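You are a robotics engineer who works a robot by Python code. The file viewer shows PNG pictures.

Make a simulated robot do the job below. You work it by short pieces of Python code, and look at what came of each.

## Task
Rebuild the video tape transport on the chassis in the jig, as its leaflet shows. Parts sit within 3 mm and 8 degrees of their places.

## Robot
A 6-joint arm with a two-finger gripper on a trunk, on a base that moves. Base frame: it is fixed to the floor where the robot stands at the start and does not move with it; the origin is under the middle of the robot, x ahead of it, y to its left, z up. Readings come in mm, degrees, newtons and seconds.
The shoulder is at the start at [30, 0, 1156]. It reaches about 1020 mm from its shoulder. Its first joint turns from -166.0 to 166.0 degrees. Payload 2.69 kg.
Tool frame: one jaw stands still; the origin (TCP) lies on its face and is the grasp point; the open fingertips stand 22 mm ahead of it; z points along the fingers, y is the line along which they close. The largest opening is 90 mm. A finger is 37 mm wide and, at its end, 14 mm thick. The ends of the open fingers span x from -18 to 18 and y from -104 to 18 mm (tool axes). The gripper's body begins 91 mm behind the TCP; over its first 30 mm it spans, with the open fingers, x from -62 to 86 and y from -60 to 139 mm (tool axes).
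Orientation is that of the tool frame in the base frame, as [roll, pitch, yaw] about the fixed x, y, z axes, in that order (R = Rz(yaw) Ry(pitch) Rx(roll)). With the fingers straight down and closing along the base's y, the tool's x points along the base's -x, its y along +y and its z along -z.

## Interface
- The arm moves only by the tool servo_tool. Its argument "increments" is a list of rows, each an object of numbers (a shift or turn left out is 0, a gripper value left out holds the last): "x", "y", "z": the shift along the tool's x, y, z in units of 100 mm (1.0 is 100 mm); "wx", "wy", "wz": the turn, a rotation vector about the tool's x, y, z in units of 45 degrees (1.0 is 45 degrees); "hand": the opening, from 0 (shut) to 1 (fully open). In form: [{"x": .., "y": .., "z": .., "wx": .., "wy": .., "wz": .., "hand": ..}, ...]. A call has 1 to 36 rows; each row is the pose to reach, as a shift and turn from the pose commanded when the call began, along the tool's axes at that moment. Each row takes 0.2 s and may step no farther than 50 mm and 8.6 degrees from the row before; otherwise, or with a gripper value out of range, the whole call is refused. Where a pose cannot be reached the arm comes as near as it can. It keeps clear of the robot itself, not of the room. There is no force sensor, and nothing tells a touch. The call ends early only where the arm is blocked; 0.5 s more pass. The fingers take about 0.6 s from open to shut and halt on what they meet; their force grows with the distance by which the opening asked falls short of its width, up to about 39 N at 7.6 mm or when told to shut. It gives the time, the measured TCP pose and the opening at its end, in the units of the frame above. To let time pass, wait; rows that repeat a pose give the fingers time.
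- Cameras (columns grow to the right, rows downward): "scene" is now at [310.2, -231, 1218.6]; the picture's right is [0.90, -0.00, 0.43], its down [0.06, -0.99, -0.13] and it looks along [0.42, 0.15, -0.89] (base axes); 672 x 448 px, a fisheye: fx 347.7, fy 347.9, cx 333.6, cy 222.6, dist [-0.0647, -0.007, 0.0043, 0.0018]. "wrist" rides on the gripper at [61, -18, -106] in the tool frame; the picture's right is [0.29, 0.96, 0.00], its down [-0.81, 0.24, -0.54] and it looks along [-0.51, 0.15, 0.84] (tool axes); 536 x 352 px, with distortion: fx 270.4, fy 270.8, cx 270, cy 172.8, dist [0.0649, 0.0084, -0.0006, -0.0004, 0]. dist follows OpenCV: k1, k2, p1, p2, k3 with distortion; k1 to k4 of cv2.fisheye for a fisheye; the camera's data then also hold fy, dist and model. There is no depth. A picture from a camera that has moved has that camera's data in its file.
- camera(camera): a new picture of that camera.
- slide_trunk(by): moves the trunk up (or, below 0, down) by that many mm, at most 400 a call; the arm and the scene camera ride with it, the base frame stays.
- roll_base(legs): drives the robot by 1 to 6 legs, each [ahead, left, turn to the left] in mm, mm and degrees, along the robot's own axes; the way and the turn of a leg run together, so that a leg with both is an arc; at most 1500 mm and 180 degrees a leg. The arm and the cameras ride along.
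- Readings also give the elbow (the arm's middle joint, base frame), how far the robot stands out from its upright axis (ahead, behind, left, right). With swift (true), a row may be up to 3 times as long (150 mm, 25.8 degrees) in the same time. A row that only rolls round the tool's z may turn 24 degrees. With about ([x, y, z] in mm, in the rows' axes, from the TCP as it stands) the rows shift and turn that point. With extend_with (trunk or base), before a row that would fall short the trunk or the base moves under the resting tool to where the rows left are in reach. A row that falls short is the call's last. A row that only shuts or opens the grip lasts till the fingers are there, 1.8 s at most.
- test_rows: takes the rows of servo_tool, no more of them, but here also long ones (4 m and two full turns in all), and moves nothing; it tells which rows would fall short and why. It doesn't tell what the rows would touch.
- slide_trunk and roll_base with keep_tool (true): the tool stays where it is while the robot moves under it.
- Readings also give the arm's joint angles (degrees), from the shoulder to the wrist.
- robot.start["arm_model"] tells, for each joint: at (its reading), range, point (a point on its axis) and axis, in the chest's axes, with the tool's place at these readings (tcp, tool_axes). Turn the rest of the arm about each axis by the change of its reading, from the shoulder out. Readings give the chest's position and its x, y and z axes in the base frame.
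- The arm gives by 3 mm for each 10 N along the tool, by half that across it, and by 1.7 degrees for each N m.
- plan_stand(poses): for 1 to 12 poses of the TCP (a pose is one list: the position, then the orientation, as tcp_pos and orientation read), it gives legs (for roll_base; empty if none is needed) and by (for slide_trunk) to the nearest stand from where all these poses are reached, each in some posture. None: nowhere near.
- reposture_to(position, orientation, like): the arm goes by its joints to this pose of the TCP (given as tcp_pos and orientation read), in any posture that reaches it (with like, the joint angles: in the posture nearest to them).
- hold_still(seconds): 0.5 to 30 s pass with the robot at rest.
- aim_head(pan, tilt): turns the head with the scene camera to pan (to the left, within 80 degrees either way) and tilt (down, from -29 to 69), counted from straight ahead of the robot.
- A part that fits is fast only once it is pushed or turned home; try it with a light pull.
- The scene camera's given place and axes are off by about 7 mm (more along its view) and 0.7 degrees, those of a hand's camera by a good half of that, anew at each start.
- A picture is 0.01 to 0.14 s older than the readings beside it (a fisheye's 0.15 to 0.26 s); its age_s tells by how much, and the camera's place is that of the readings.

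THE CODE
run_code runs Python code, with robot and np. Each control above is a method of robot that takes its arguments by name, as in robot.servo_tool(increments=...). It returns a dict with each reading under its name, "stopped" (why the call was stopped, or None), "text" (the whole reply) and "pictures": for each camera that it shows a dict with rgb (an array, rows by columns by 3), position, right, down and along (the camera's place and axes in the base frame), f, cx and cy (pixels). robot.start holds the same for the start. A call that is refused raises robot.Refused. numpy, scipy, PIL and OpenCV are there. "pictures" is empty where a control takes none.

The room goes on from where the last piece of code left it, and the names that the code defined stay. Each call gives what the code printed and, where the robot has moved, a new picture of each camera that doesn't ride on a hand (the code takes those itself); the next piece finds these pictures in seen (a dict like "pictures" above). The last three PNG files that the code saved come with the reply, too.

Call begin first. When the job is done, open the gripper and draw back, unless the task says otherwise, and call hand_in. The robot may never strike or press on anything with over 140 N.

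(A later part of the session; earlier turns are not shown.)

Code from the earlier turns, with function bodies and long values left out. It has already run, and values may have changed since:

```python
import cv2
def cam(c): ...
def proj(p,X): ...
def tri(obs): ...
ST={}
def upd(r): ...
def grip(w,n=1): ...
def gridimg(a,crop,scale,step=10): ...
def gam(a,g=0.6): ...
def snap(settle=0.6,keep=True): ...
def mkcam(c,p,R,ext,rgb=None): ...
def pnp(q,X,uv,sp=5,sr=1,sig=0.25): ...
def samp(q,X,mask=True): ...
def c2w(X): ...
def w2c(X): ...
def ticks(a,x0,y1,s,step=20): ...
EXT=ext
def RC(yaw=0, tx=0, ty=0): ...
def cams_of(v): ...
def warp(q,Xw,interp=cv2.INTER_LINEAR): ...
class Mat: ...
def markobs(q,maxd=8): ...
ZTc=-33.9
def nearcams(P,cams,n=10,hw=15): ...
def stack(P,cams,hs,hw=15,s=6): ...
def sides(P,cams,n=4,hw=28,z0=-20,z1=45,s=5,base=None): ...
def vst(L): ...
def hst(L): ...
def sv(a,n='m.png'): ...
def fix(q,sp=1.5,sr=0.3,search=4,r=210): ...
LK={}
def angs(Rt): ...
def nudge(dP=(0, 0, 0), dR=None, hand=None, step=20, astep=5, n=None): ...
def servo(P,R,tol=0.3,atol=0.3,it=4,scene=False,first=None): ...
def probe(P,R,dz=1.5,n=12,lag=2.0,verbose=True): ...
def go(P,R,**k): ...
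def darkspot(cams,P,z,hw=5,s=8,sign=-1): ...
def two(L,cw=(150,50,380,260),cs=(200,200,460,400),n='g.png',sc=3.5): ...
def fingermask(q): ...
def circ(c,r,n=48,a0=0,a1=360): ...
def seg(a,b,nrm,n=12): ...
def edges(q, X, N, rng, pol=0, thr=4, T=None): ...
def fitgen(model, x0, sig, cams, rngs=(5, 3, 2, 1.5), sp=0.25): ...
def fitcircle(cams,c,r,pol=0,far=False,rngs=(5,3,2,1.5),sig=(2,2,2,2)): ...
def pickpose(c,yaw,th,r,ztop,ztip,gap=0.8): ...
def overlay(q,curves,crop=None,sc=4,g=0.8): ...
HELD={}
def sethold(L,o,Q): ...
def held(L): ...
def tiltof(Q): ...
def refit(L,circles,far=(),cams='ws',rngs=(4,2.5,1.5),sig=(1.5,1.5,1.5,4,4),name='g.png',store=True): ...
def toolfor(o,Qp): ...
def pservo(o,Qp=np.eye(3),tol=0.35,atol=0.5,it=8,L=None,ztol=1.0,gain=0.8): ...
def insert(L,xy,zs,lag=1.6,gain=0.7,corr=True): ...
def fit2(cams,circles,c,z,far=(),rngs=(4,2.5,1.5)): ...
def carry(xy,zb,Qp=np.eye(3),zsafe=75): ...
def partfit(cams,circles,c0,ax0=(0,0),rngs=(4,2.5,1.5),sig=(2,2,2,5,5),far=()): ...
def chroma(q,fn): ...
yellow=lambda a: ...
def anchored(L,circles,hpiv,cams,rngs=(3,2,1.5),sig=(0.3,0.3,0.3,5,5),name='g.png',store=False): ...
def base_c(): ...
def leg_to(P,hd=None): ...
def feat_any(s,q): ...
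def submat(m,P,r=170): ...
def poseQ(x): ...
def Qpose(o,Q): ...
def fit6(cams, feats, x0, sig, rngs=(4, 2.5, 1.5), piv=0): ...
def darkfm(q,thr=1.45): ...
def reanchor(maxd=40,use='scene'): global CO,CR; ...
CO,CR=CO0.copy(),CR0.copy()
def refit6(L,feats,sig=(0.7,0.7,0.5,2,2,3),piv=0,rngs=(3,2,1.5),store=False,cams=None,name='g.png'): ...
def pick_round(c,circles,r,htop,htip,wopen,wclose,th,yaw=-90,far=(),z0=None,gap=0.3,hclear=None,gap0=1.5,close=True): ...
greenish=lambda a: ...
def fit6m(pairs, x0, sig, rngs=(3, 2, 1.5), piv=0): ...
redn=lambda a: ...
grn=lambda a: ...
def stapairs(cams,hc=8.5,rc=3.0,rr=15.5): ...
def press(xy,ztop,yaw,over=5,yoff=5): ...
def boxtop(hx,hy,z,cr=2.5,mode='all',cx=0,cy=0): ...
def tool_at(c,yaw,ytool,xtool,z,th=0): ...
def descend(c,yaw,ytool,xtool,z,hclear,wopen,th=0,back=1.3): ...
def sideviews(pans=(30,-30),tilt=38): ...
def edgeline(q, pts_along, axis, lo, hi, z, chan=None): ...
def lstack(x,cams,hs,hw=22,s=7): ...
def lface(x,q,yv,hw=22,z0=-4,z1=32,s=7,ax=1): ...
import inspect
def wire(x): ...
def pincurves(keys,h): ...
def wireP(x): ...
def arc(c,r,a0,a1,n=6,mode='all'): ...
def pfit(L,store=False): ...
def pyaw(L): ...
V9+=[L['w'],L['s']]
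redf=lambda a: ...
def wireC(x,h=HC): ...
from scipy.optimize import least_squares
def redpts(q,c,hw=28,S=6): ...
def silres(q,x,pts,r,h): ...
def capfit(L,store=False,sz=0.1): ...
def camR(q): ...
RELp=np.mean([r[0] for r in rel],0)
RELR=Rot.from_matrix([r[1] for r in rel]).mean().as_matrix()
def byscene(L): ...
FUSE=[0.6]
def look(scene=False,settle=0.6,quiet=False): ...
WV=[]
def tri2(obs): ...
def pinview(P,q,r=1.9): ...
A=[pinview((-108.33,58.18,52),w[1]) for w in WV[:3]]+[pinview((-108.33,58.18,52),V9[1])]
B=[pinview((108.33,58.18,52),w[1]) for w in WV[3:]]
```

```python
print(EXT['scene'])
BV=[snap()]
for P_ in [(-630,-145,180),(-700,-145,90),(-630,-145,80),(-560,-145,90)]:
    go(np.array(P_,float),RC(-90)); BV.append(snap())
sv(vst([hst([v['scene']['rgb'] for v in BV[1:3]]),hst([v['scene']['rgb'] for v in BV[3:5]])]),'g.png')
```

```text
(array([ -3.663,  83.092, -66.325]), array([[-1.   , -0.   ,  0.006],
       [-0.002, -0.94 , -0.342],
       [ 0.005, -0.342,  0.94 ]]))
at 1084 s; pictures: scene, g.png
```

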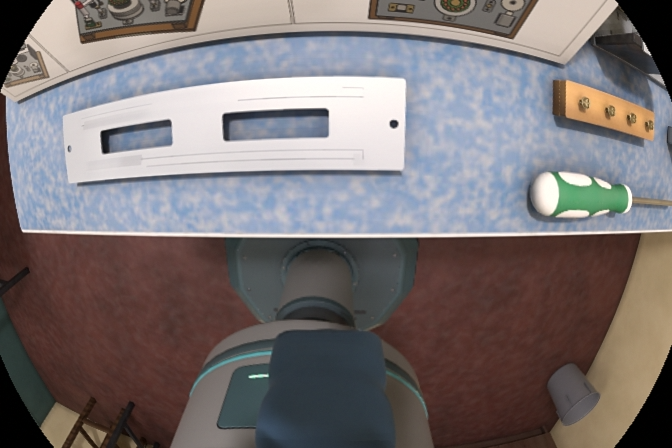

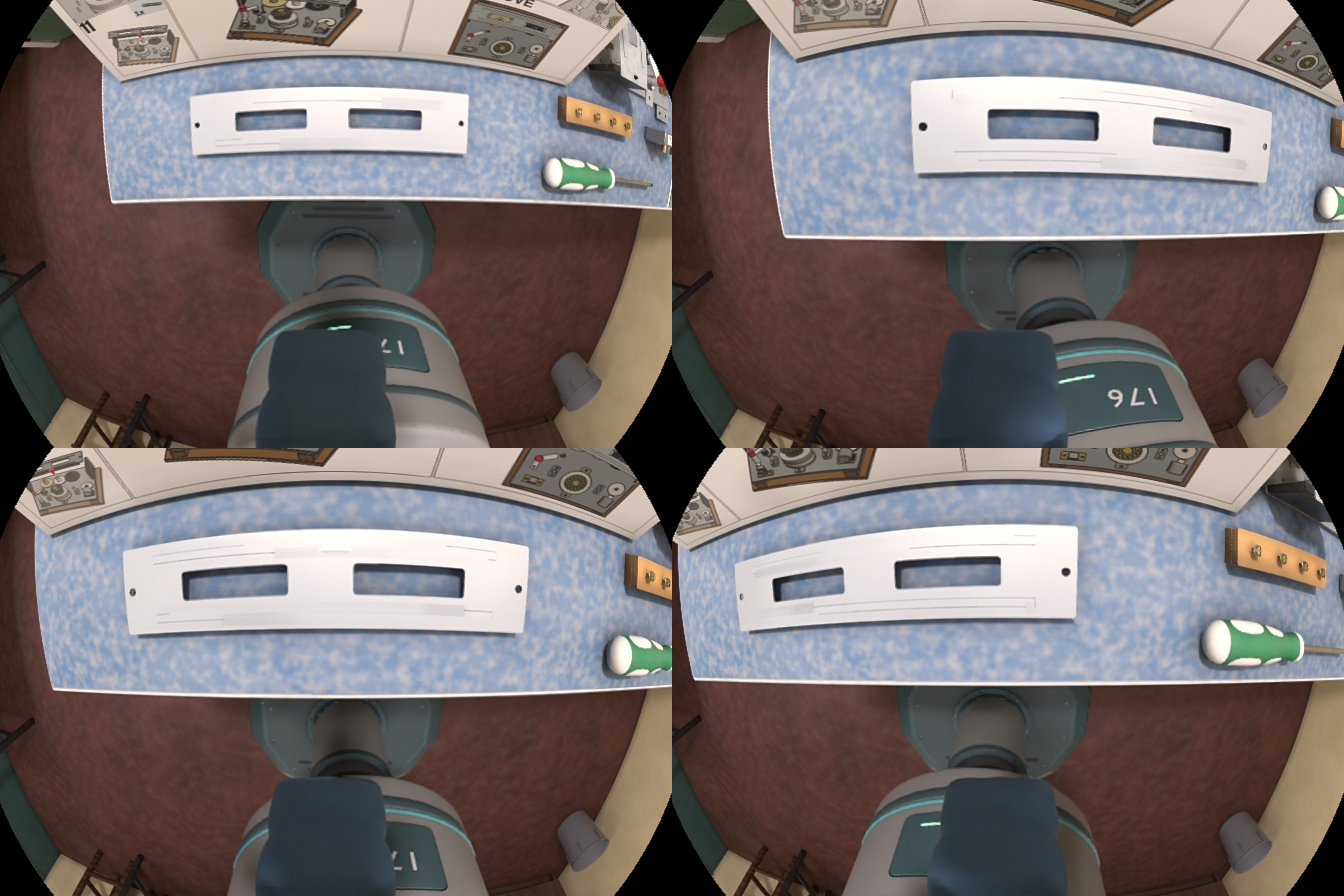

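```python
EXT['scene']=(-RELR.T@RELp,RELR.T); print(EXT['scene'])
go(np.array([-560,-150,120.]),RC(-90)); go(np.array([-560,-150,120.]),RC(0)); BV.append(snap())
go(np.array([-630,-150,60.]),RC(0)); BV.append(snap())
go(np.array([-630,-150,80.]),RC(90)); BV.append(snap())
go(np.array([-540,-150,30.]),RC(90)); BV.append(snap())
go(np.array([-720,-150,30.]),RC(90)); BV.append(snap())
sv(vst([hst([BV[6]['wrist']['rgb'],BV[7]['scene']['rgb']]),hst([v['scene']['rgb'] for v in BV[8:10]])]),'g.png')
```

```text
(array([ -2.907,  82.572, -66.423]), array([[-1.   ,  0.   ,  0.007],
       [-0.002, -0.939, -0.343],
       [ 0.006, -0.343,  0.939]]))
at 1097 s; pictures: scene, g.png
```

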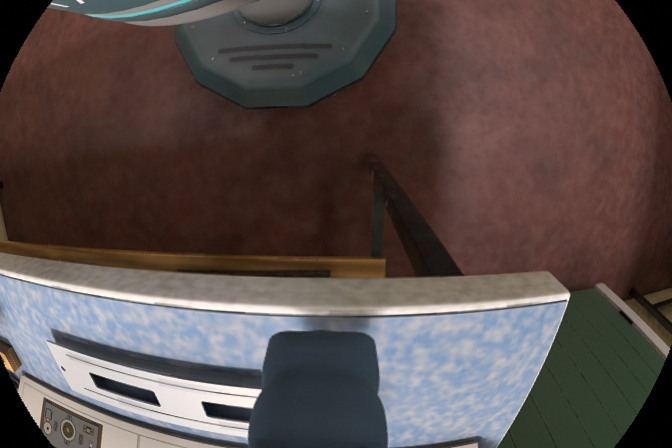

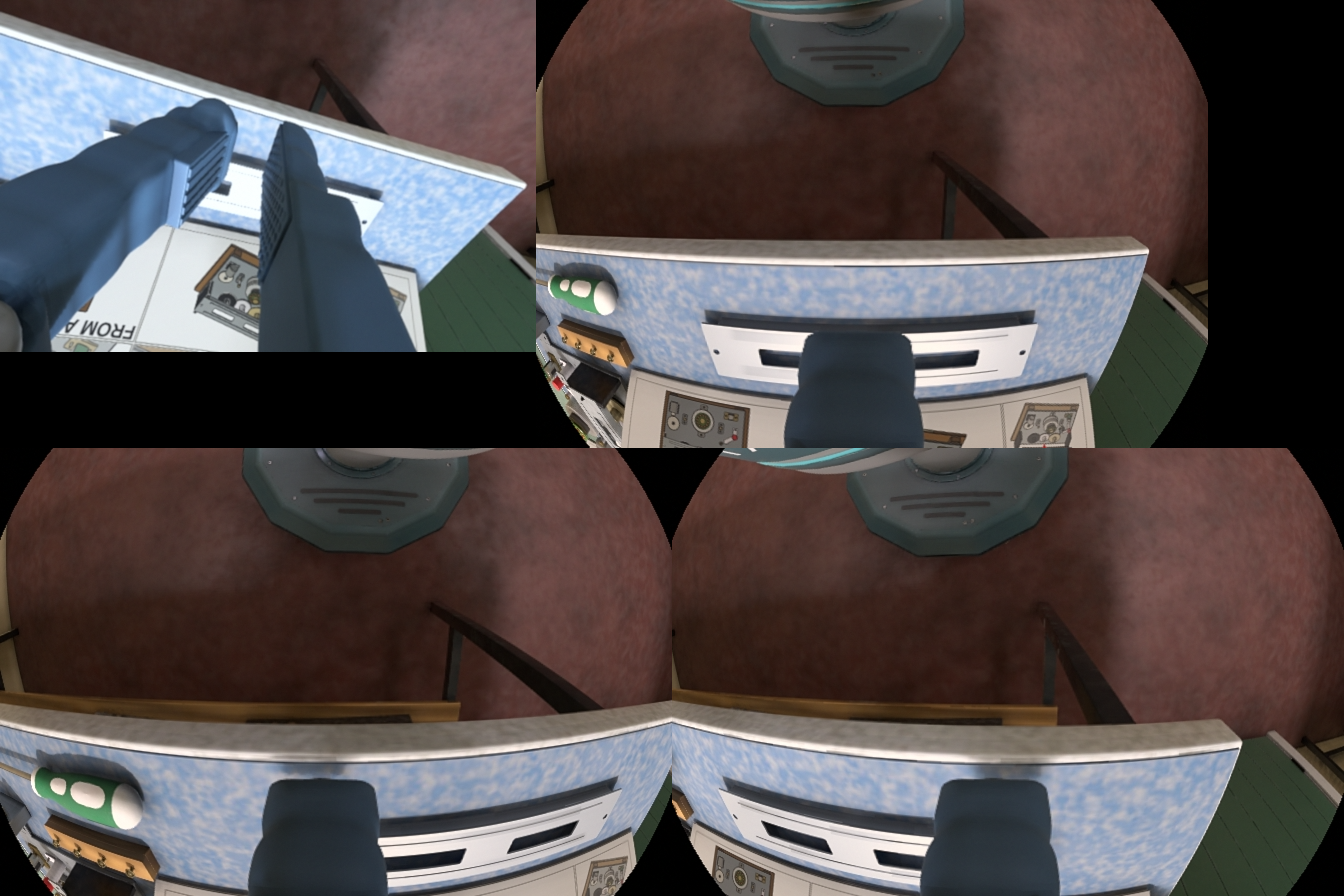

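```python
BC=[cams_of(v) for v in BV]
q=BC[3][1]
def ortho(q,x0,x1,y0,y1,z,s=3):
    xx,yy=np.meshgrid(np.arange(x0,x1,1/s),np.arange(y1,y0,-1/s))
    return ticks(np.nan_to_num(samp(q,c2w(np.dstack([xx,yy,np.full_like(xx,z)])))).astype(np.uint8),x0,y1,s,20)
sv(vst([ortho(q,-860,-400,-150,10,ZTc),ortho(BC[1][1],-860,-400,-150,10,ZTc)]),'g.png')
```

```text
at 1097 s; pictures: g.png
```

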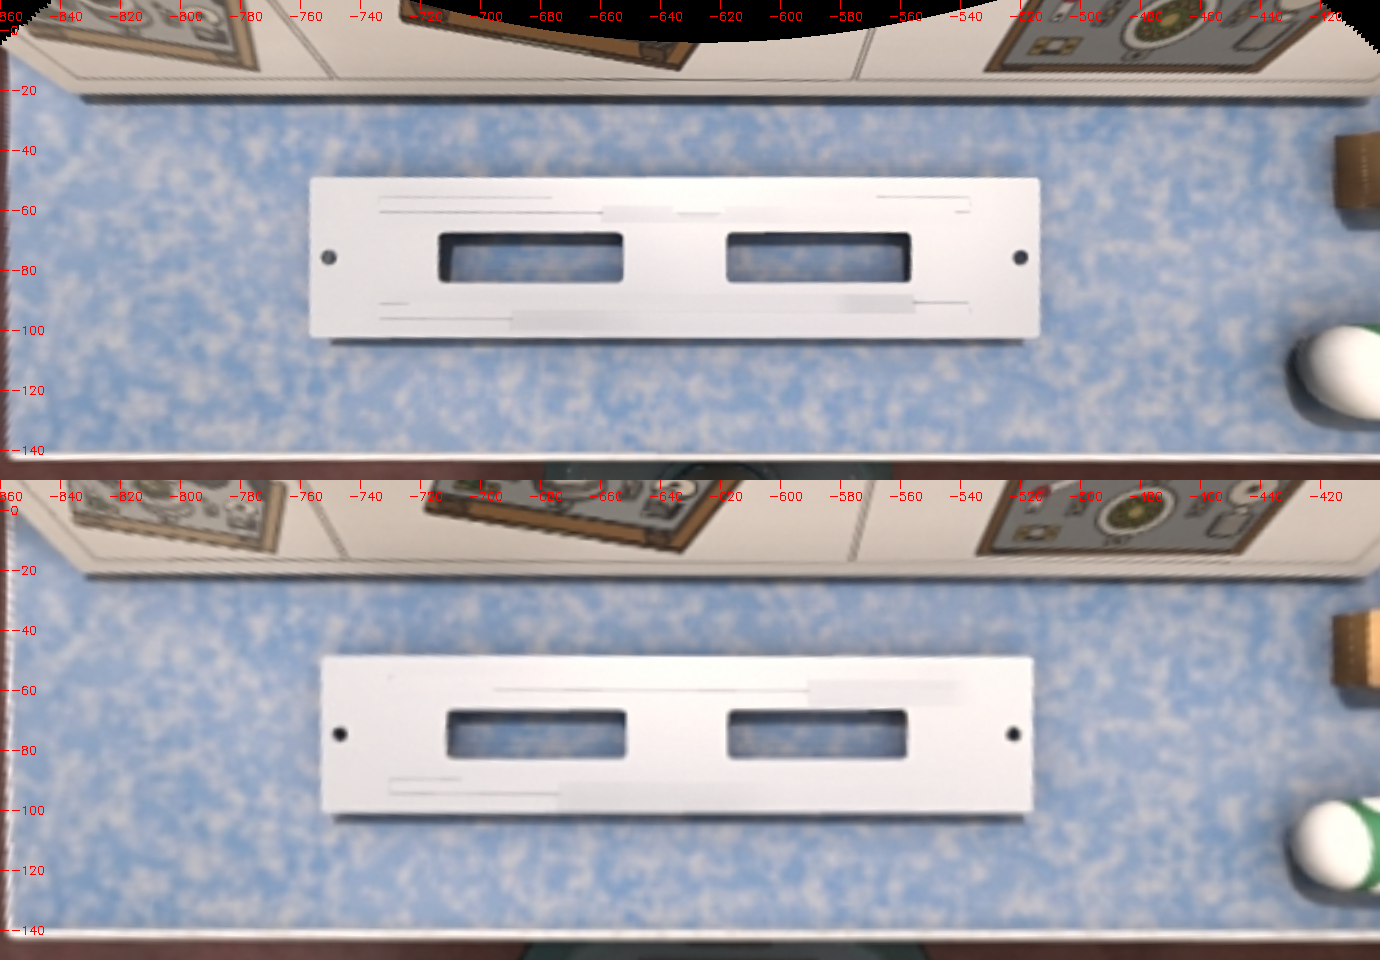

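```python
matL=Mat(-858,-440,-139,-25,ZTc); matL.blue=True
matL.holes=[(x,-76,33) for x in np.arange(-735,-530,8)]+[(-745,-95,14),(-745,-57,14),(-525,-95,14),(-525,-57,14)]
matL.build([BC[3][1]])
def locL(q,sp=2,sr=0.5,search=5):
    X,uv=matL.corr(q,search,hs=10,step=14)
    if len(X)<8: o=dict(q); o.update(n=(0,len(X)),e=9,y=np.zeros(6)); return o
    o,y,e=pnp(q,X,uv,sp,sr); o.update(n=(0,len(X)),e=round(e,2),y=y); return o
for it in range(2):
    BL=[[locL(q) for q in c] for c in BC]
    matL.build([c[1] for c in BL[1:5]])
for c in BL: print([(q['n'],q['e'],q['y'].round(1)) for q in c])
sv(vst([gridimg(gam(BV[9]['scene']['rgb'],0.6),(20,300,280,448),5),gridimg(gam(BV[8]['scene']['rgb'],0.6),(380,300,640,448),5)]),'g.png')
```

```text
[((0, 17), np.float64(0.05), array([-0.3,  1. ,  2. ,  0.1, -0. , -0.1])), ((0, 175), np.float64(0.08), array([ 0. ,  0.4,  1.5,  0.1,  0. , -0.1]))]
[((0, 11), np.float64(0.04), array([-0.6,  0.5,  1.9,  0.1,  0.1,  0. ])), ((0, 175), np.float64(0.05), array([-0.7,  0.8,  1.1, -0.1, -0. ,  0. ]))]
[((0, 15), np.float64(0.08), array([-0.2,  2. ,  2.2, -0.1,  0.2, -0.1])), ((0, 175), np.float64(0.06), array([-0.9,  1. ,  1.7,  0. ,  0. , -0. ]))]
[((0, 8), np.float64(0.08), array([-0.3,  0.1,  0.6,  0. ,  0. ,  0.1])), ((0, 175), np.float64(0.03), array([ 0.,  0., -0., -0.,  0.,  0.]))]
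[((0, 11), np.float64(0.09), array([-1.1,  1.6,  2.3, -0. , -0.1, -0.1])), ((0, 157), np.float64(0.06), array([-0.8,  1.3,  2.4, -0.1, -0. ,  0. ]))]
[((0, 36), np.float64(0.72), array([-1.1,  0.2,  3.1, -0.2,  0. , -0. ])), ((0, 69), np.float64(0.11), array([ 0.1,  1.4,  2.5, -0.1,  0.2,  0. ]))]
[((0, 59), np.float64(0.18), array([-0.6,  1.1,  1. , -0.1,  0.1, -0.1])), ((0, 50), np.float64(0.1), array([ 0.5,  2.4,  0.6, -0.1,  0.1, -0.1]))]
[((0, 16), np.float64(0.2), array([-0.4,  0.7,  0.8, -0.1,  0.2, -0. ])), ((0, 162), np.float64(0.05), array([-1.8,  2.6,  0.3,  0. ,  0.1, -0. ]))]
[((0, 16), np.float64(0.23), array([-0.6, -0.8,  0.6, -0. ,  0.1,  0. ])), ((0, 58), np.float64(0.07), array([-1.4,  1.1,  0.6,  0. ,  0.2, -0. ]))]
[((0, 16), np.float64(1.47), array([ 1. ,  1.8,  3. , -0.4, -0. , -0. ])), ((0, 103), np.float64(0.08), array([0.5, 3.1, 1. , 0. , 0.2, 0. ]))]
at 1097 s; pictures: g.png
```

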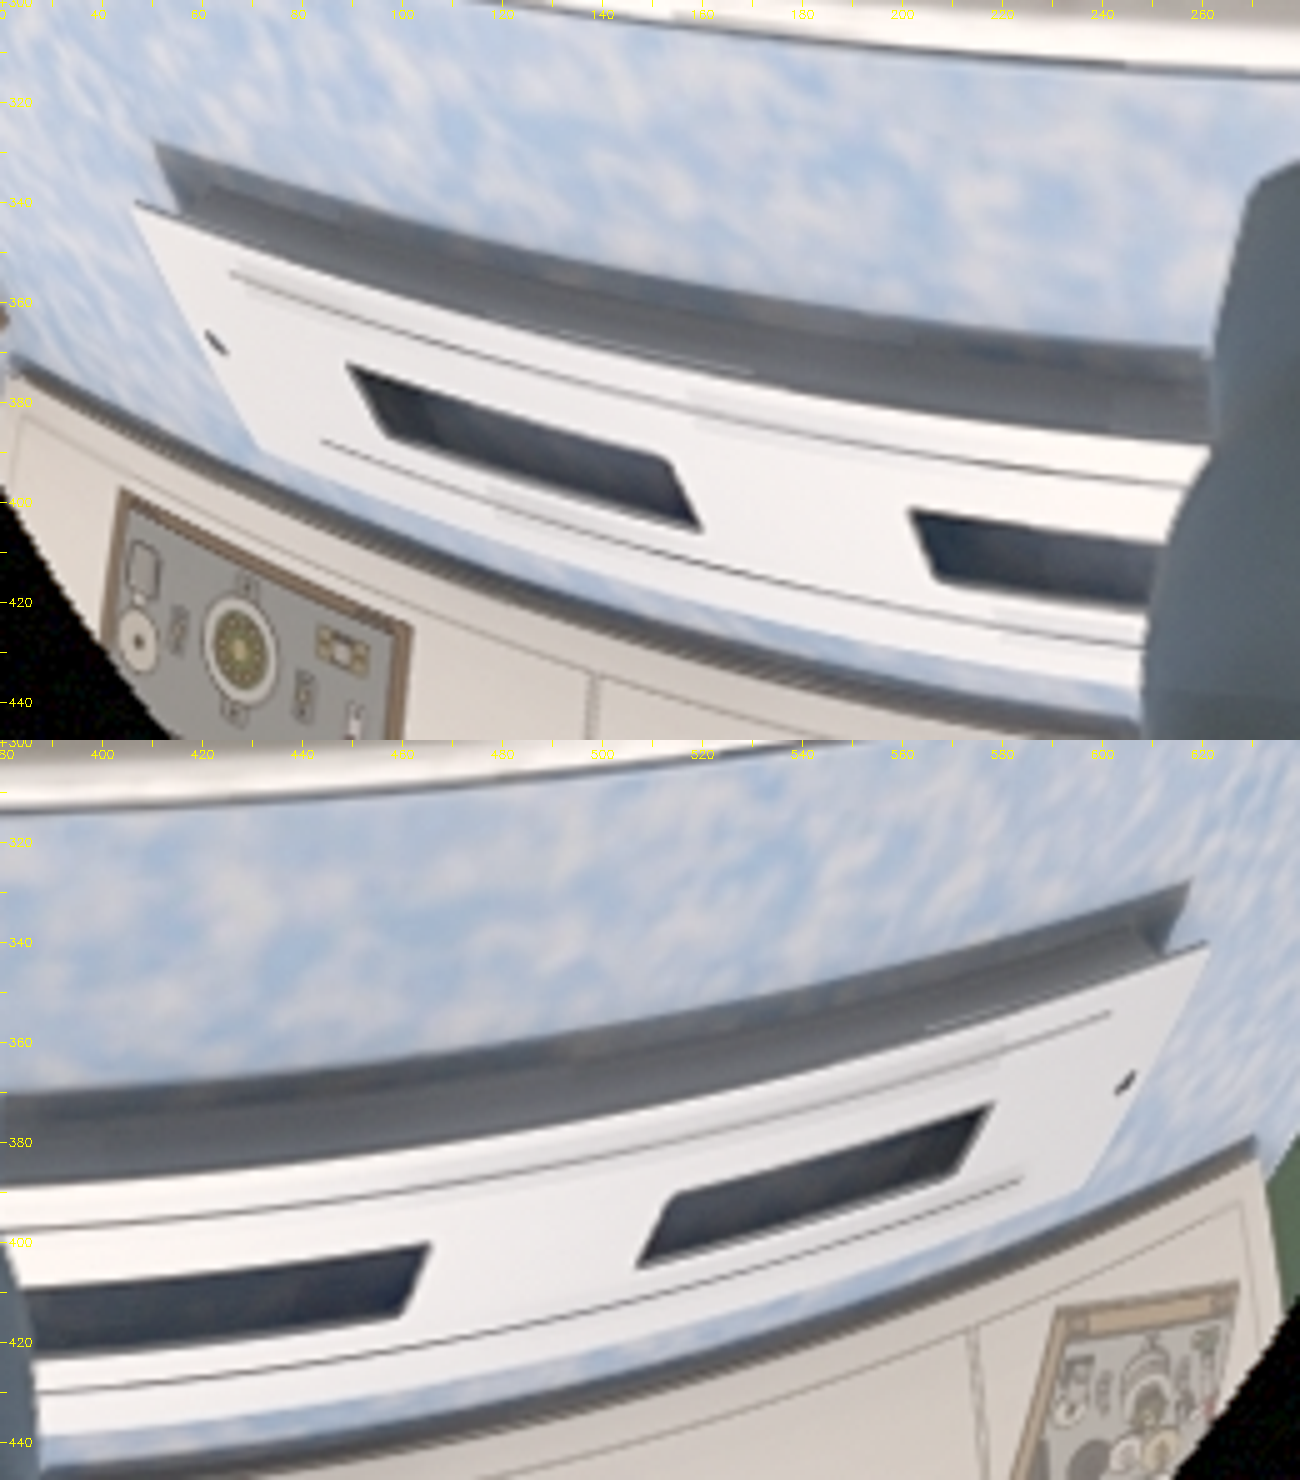

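```python
for it in range(3):
    ym=np.mean([c[1]['y'] for c in BL],0); print(ym.round(2))
    ref=[]
    for c in BL[1:5]:
        q=dict(c[1]); d=ym[:3]+[0,0,0.4]
        q['position']=q['position']-d; ref.append(q)
    matL.build([ref[2]]); 
    BL=[[locL(q) for q in c] for c in BC]; matL.build([c[1] for c in BL[1:5]]); BL=[[locL(q) for q in c] for c in BC]
print(np.mean([c[1]['y'] for c in BL],0).round(2),np.mean([c[0]['y'] for c in BL],0).round(2))
NOF={}
def nofm(q):
    q['fm']=np.zeros(q['rgb'].shape[:2],bool); return q
SC=[nofm(c[1]) for c in BL]
hs=[]
for sx in(-1,1):
    x_,inf=fit6([SC[i] for i in (1,2,3,4,7)],[('c',(0,0,0),2.2,'all',1)],(-635+108*sx,-75,ZTc+11,0,0,0),(3,3,2,.001,.001,.001),(4,2.5,1.5,1)); print(x_[:3].round(2),inf['n'],inf['med']); hs.append(x_[:3])
hs=np.array(hs); print(np.linalg.norm(hs[1]-hs[0]),hs[:,2]-ZTc)
xB=np.r_[hs.mean(0),0,0,np.degrees(np.arctan2(*(hs[1]-hs[0])[[1,0]]))]; print(xB)
def lortho(x,q,x0,x1,y0,y1,h,s=6,ax=2):
    Q=poseQ(x); uu,vv=np.meshgrid(np.arange(x0,x1,1/s),np.arange(y1,y0,-1/s)); hh=np.full_like(uu,h)
    X=np.dstack([uu,vv,hh] if ax==2 else [uu,hh,vv])@Q.T+x[:3]
    return ticks(gam(np.nan_to_num(samp(q,c2w(X))).astype(np.uint8),1 if ax==2 else 0.6),x0,y1,s,10)
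sv(vst([lortho(xB,SC[3],-125,125,-32,32,0),lortho(xB,SC[9],-125,125,-22,8,-25,ax=1),lortho(xB,SC[8],-125,125,-22,8,-25,ax=1),lortho(xB,SC[7],-125,125,-22,8,-25,ax=1)]),'g.png')
```

```text
[-0.45  1.42  1.18 -0.02  0.09 -0.02]
[ 0.63  0.08 -0.64 -0.02  0.09 -0.02]
[-0.05  0.04 -0.37 -0.03  0.1  -0.02]
[ 0.03 -0.01 -0.41 -0.03  0.1  -0.03] [ 0.11 -0.14  0.19 -0.19  0.05 -0.05]
[-740.78  -75.12  -23.08] 150 0.15372656458418937
[-525.58  -75.18  -23.15] 150 0.14201188624558242
215.1928432691729 [10.823 10.752]
[-633.179  -75.149  -23.112    0.       0.      -0.015]
at 1097 s; pictures: g.png
```

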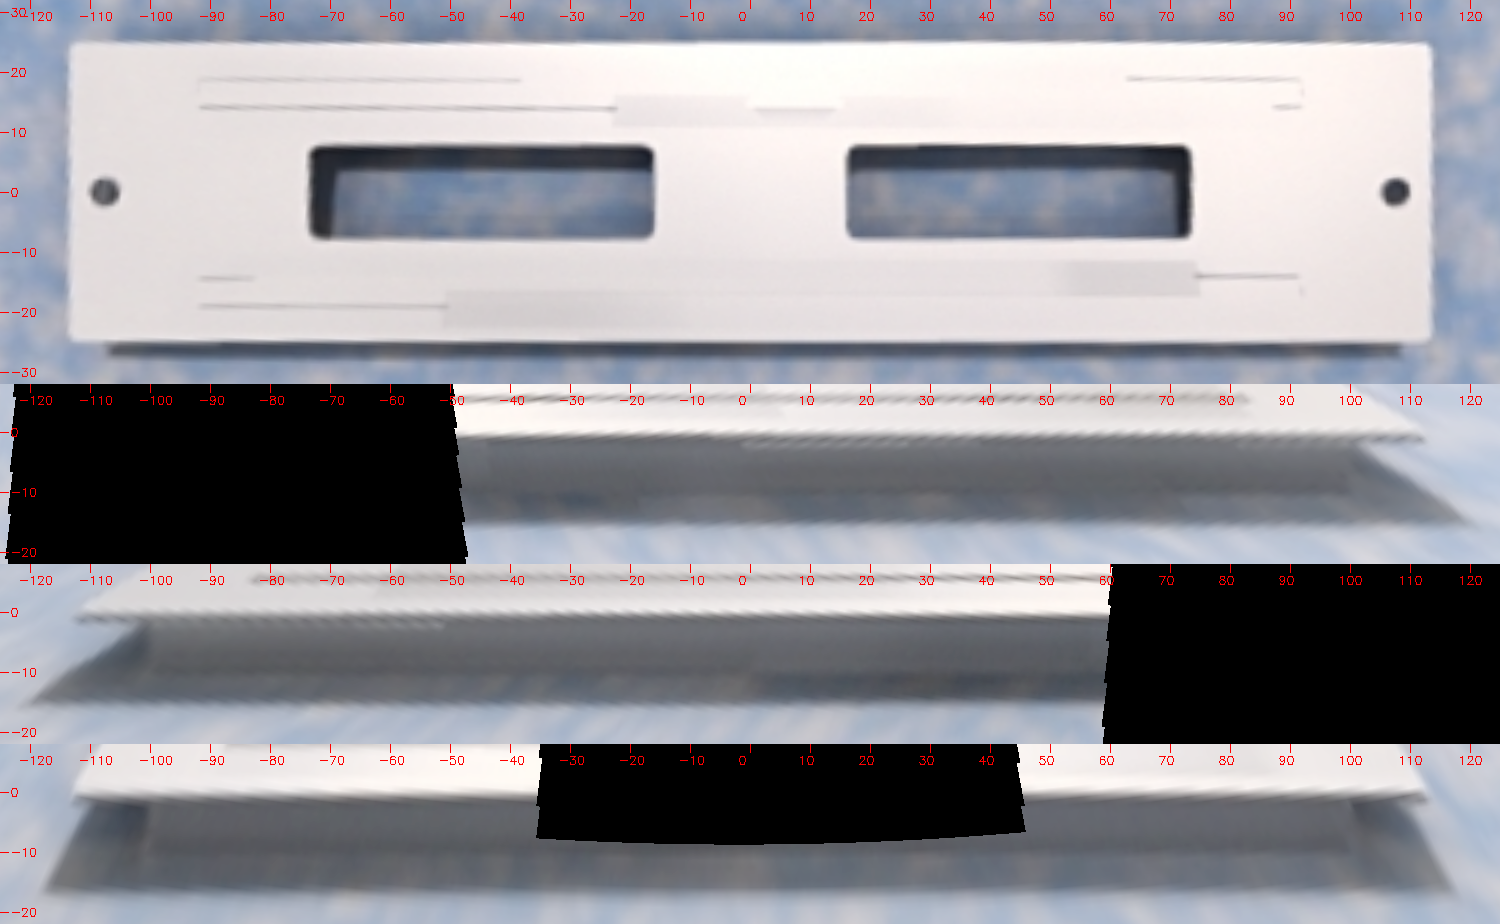

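```python
go(np.array([-633,-150,90.]),RC(90)); go(np.array([-633,-150,110.]),RC(0)); grip(55); v=snap(); print(ST['w'])
qw=mkcam('wrist',np.zeros(3),np.eye(3),EXT['wrist'],v['wrist']['rgb'])
def toolplane(qw,xv,s=6):
    yy,zz=np.meshgrid(np.arange(-120,30,1/s),np.arange(-80,30,1/s)); X=np.dstack([np.full_like(yy,xv),yy,zz])
    uv=proj(qw,X.reshape(-1,3)).reshape(*yy.shape,2).astype(np.float32)
    a=cv2.remap(gam(qw['rgb'],0.7),uv[...,0],uv[...,1],cv2.INTER_LINEAR)
    for y in range(-120,30,10): cv2.line(a,(int((y+120)*s),0),(int((y+120)*s),a.shape[0]),(255,255,0),1); cv2.putText(a,str(y),(int((y+120)*s)+2,12),0,0.4,(255,0,0),1)
    for z in range(-80,30,10): cv2.line(a,(0,int((z+80)*s)),(a.shape[1],int((z+80)*s)),(255,255,0),1); cv2.putText(a,str(z),(2,int((z+80)*s)-2),0,0.4,(255,0,0),1)
    return a
sv(hst([toolplane(qw,18.5),cv2.resize(v['wrist']['rgb'],None,fx=1.5,fy=1.5)]),'g.png')
# leaflet plane by photo-consistency
def lfplane(y0,k,q):
    xx,hh=np.meshgrid(np.arange(-720,-520,0.5),np.arange(70,6,-0.5)); X=np.dstack([xx,y0+k*hh,ZTc+hh])
    return samp(q,c2w(X)).mean(-1)
best=[]
cl=[BL[1][1],BL[0][1],BL[6][0],BL[5][0]]
for y0 in np.arange(-30,-16,1.):
    for k in np.arange(0.45,0.7,0.025):
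        I=[lfplane(y0,k,q) for q in cl]; sc_=0
        for a,b in ((0,2),(1,2),(0,3),(1,3),(0,1)):
            m=~np.isnan(I[a]+I[b])
            if m.sum()>3000: sc_+=np.corrcoef(I[a][m],I[b][m])[0,1]
        best.append((sc_,y0,k))
print(np.array(sorted(best)[-5:]))
```

```text
55.3
[[  4.464 -26.      0.575]
 [  4.466 -25.      0.525]
 [  4.469 -25.      0.55 ]
 [  4.476 -26.      0.55 ]
 [  4.476 -27.      0.575]]
at 1103 s; pictures: scene, g.png
```

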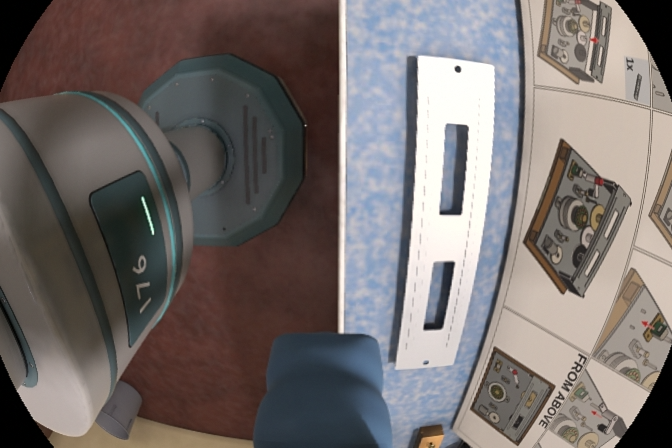

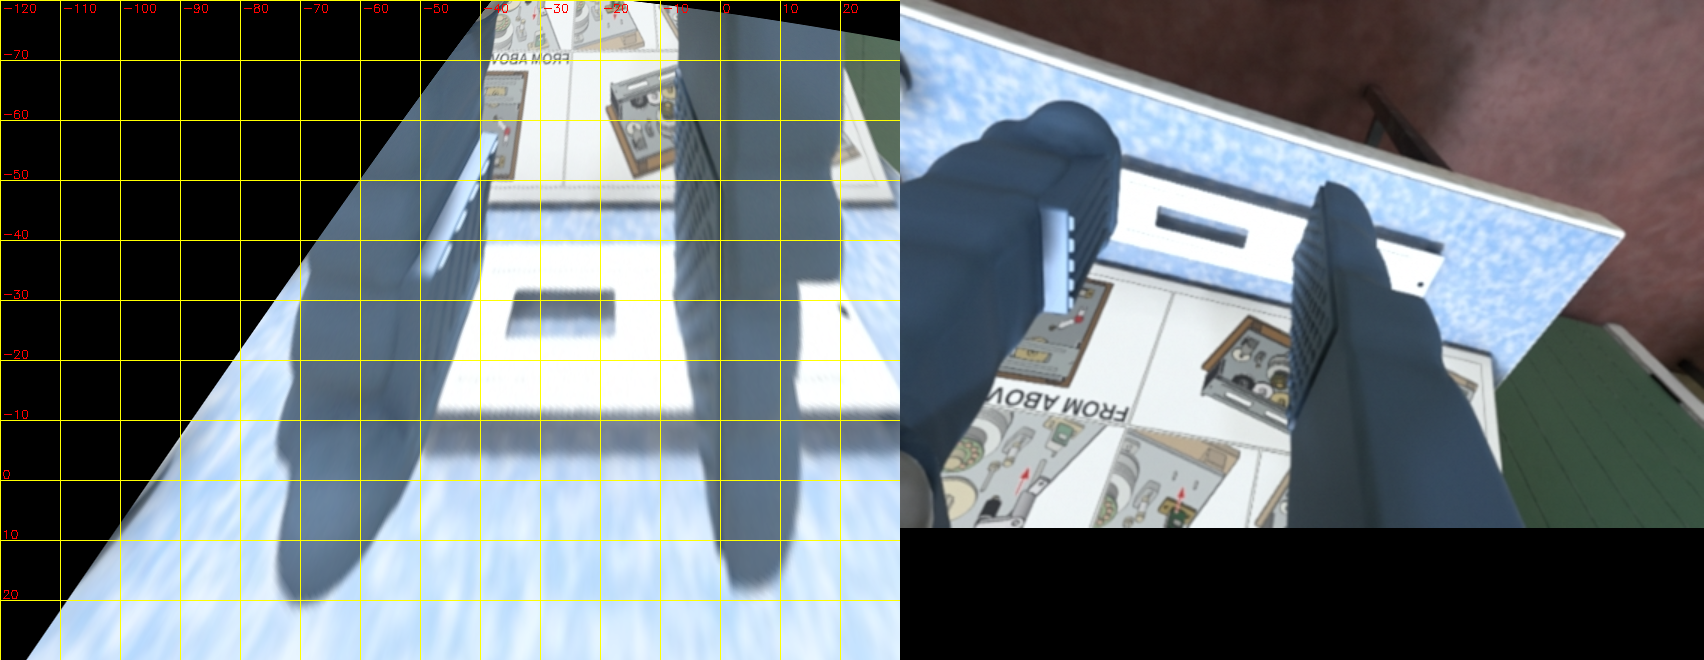

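```python
def lookL(scene=True,settle=0.6,quiet=False):
    if settle: upd(robot.hold_still(seconds=settle))
    qs=locL(mkcam('scene',ST['p'],ST['R'],EXT['scene'],cam('scene')['rgb']))
    L=dict(s=nofm(qs),width=ST['w'],read=w2c(ST['p']))
    L['P'],L['R']=byscene(L); L['Rt']=CR@L['R']; L['pt']=c2w(L['P'])
    L['w']=nofm(mkcam('wrist',L['pt'],L['Rt'],EXT['wrist'],cam('wrist')['rgb'])); L['w'].update(n=qs['n'],e=qs['e'])
    LK.clear(); LK.update(L)
    if not quiet: print('P',L['P'].round(2),'ang',angs(L['Rt']).round(2),'w',ST['w'],'read-vis',(L['read']-L['P']).round(1),qs['n'],qs['e'])
    return L
look1=look; look=lookL
def wireB(x):
    Q=poseQ(x); C=[circ((sx*107.8,0,0),2.3,12)[0] for sx in(-1,1)]
    for a,b in [((-113.6,25,0),(113.6,25,0)),((-113.6,-25,0),(113.6,-25,0))]: C.append(np.linspace(a,b,70))
    for sx in(-1,1):
        C.append(np.linspace((sx*113.6,-25,0),(sx*113.6,25,0),16))
        for y in(-7.6,7.6): C.append(np.linspace((sx*16,y,0),(sx*73.6,y,0),20))
        for x_ in(16,73.6): C.append(np.linspace((sx*x_,-7.6,0),(sx*x_,7.6,0),6))
    return [c2w(c@Q.T+x[:3]) for c in C]
grip(52.5); print(ST['w'])
THB=6
PB,RB=pickpose(xB[:2],90,THB,25,xB[2],ZTc+1.0,0.7); print(PB)
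go(np.array([-633,-150,110.]),RB); go(PB+[0,0,70],RB)
L=servo(PB+[0,0,30],RB,0.6,0.3,4)
sv(vst([overlay(L['s'],wireB(xB),(60,250,610,448),2.5),overlay(L['w'],wireB(xB),(0,0,536,352),2.5)]),'g.png')
```

```text
52.1
[-633.179  -99.495  -10.225]
servo 2 err [-0.16 -0.28 -0.28] ang [90.07 -6.14 -0.05] (0, 160) 0.07
at 1112 s; pictures: scene, g.png
```

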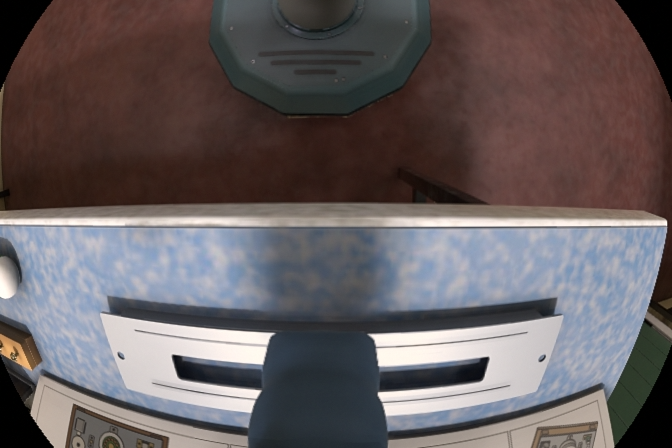

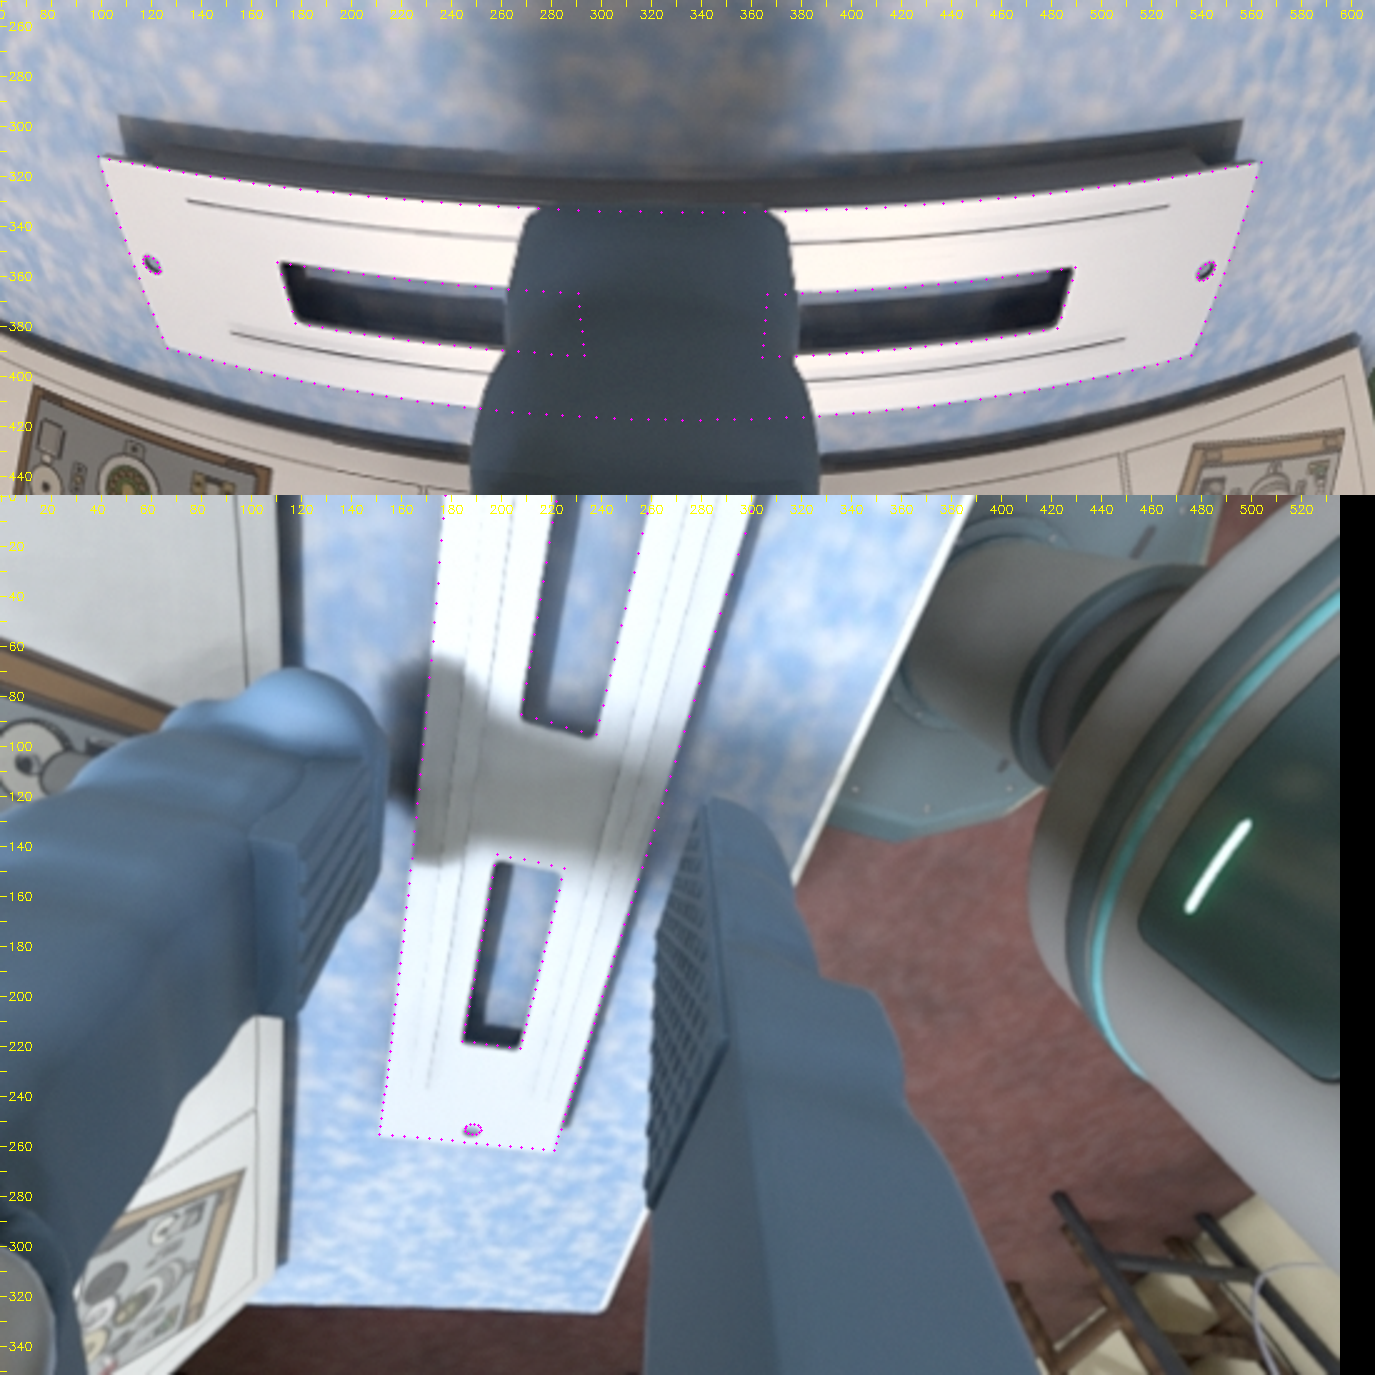

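```python
BF=[('c',(sx*107.7,0,0),2.3,'all',0) for sx in(-1,1)]
for sx in(-1,1):
    BF+=[('s',(sx*32,25,0),(sx*110,25,0),(0,1,0),'all'),('s',(sx*30,-25,0),(sx*110,-25,0),(0,-1,0),'all'),('s',(sx*113.5,-22,0),(sx*113.5,22,0),(1,0,0),'all')]
def bfit(L,x0,sig=(2,2,0.01,0.01,0.01,1)):
    x_,inf=fit6([L['s']],BF,x0,sig,(2.5,1.5,1)); return x_,inf
xB0,inf=bfit(L,xB); print(xB0.round(2),inf['n'],inf['med'])
def lfshift(q,q0):
    xx,hh=np.meshgrid(np.arange(-800,-700,0.5),np.arange(30,6,-0.5)); X=c2w(np.dstack([xx,-26+0.555*hh,ZTc+hh]))
    a,b=[np.nan_to_num(samp(k,X).mean(-1),nan=150).astype(np.float32) for k in (q,q0)]
    return np.array(cv2.phaseCorrelate(a,b)[0])*0.5
Lref=dict(L); zc=L['P'][2]; ims=[]
for dz in [20,13,9,5,2,0]:
    e=PB[:2]-L['P'][:2]
    nudge((*(e*0.6),PB[2]+dz-zc),step=3); zc=PB[2]+dz; L=look(quiet=True); ims.append(L['w']['rgb'])
    x_,inf=bfit(L,xB0)
    print(dz,(L['P']-PB).round(2),angs(L['Rt']).round(2),'bridge',(x_-xB0).round(2)[[0,1,5]],L['width'],L['s']['n'])
    if L['P'][2]-zc>1.5: print('lag'); break
sv(hst([gridimg(a,(40,40,320,230),2.5) for a in (ims[1],ims[-1])]),'a.png')
sv(overlay(L['s'],wireB(xB),(20,250,650,448),2.2),'g.png')
```

```text
[-633.23  -75.24  -23.18    0.      0.      0.  ] 210 0.08444922802205224
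20 [ 0.56  0.29 20.93] [90.08 -6.13 -0.06] bridge [-0.01 -0.01 -0.02] 51.6 (0, 160)
13 [-0.78  0.02 13.89] [90.08 -6.13 -0.07] bridge [ 0.01 -0.08 -0.01] 51.6 (0, 153)
9 [-0.06 -0.33 10.1 ] [90.08 -6.13 -0.06] bridge [-0.01 -0.02 -0.01] 51.6 (0, 146)
5 [ 0.63 -0.76  5.47] [90.08 -6.14 -0.05] bridge [-0.01 -0.01 -0.02] 51.6 (0, 137)
2 [0.11 0.81 2.92] [90.07 -6.14 -0.05] bridge [-0.02 -0.01 -0.02] 51.6 (0, 132)
0 [-0.25  0.49  0.77] [90.07 -6.12 -0.05] bridge [ 0.01 -0.07 -0.03] 51.6 (0, 121)
at 1120 s; pictures: scene, a.png, g.png
```

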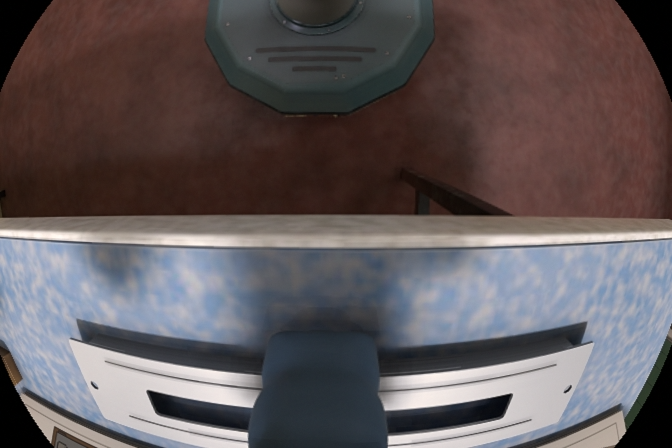

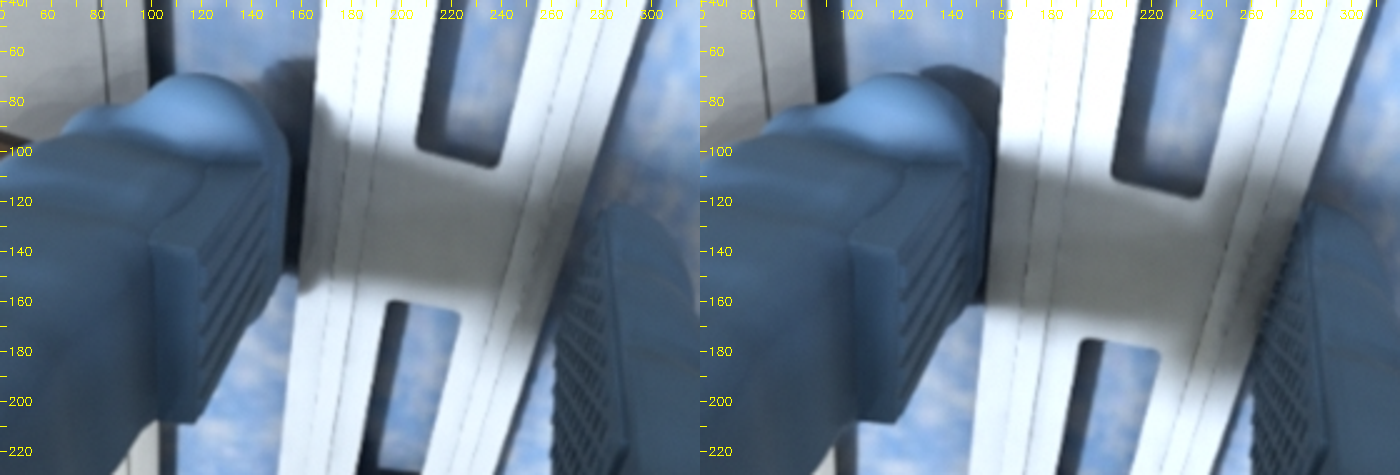

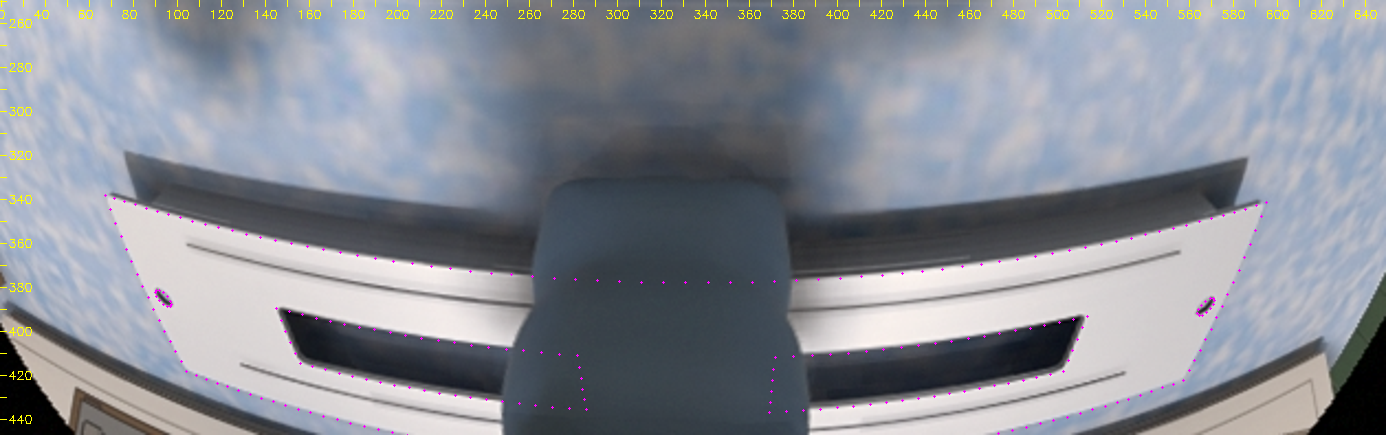

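```python
nudge((0,0,-0.9)); L=look(); grip(42); L=look()
x_,inf=bfit(L,xB0); print('gripped',(x_-xB0).round(2),inf['n'],inf['med'])
x6,inf=bfit(L,x_,(2,2,1,2,2,1)); print('free fit',(x6-xB0).round(2),inf['sd'].round(2))
sethold(L,x_[:3],poseQ(x_)); HELD['img']=L['w']['rgb']; print(HELD['o'])
nudge((0,-1,6),step=2); L=look()
o,Q=held(L); xh=Qpose(o,Q); x6,inf=bfit(L,xh,(2,2,2,2,2,1)); print('lifted diff',(x6-xh).round(2),inf['n'],inf['med'])
sv(vst([overlay(L['s'],wireB(xh),(20,250,650,448),2.2),overlay(L['w'],wireB(xh),(0,0,536,352),2.5)]),'g.png')
```

```text
P [-633.42  -99.01   -9.46] ang [90.08 -6.11 -0.05] w 51.6 read-vis [ 0.5 -0.4  0.4] (0, 121) 0.1
P [-632.85  -99.55   -9.89] ang [90.05 -6.28  0.01] w 48.7 read-vis [0.8 0.1 0.3] (0, 120) 0.1
gripped [ 0.66 -1.46  0.   -0.    0.   -0.03] 194 0.09829412786735198
free fit [ 0.75 -1.49  0.02 -0.06  0.04  0.01] [0.14 0.03 0.02 0.05 0.06 0.06]
[  0.289 -24.165  10.703]
P [-633.94 -100.64   -4.07] ang [90.07 -6.32  0.01] w 48.7 read-vis [ 1.4 -0.4  0.6] (0, 129) 0.18
lifted diff [-0.1  -0.   -0.03 -0.05 -0.06 -0.04] 191 0.08802601532878626
at 1125 s; pictures: scene, g.png
```

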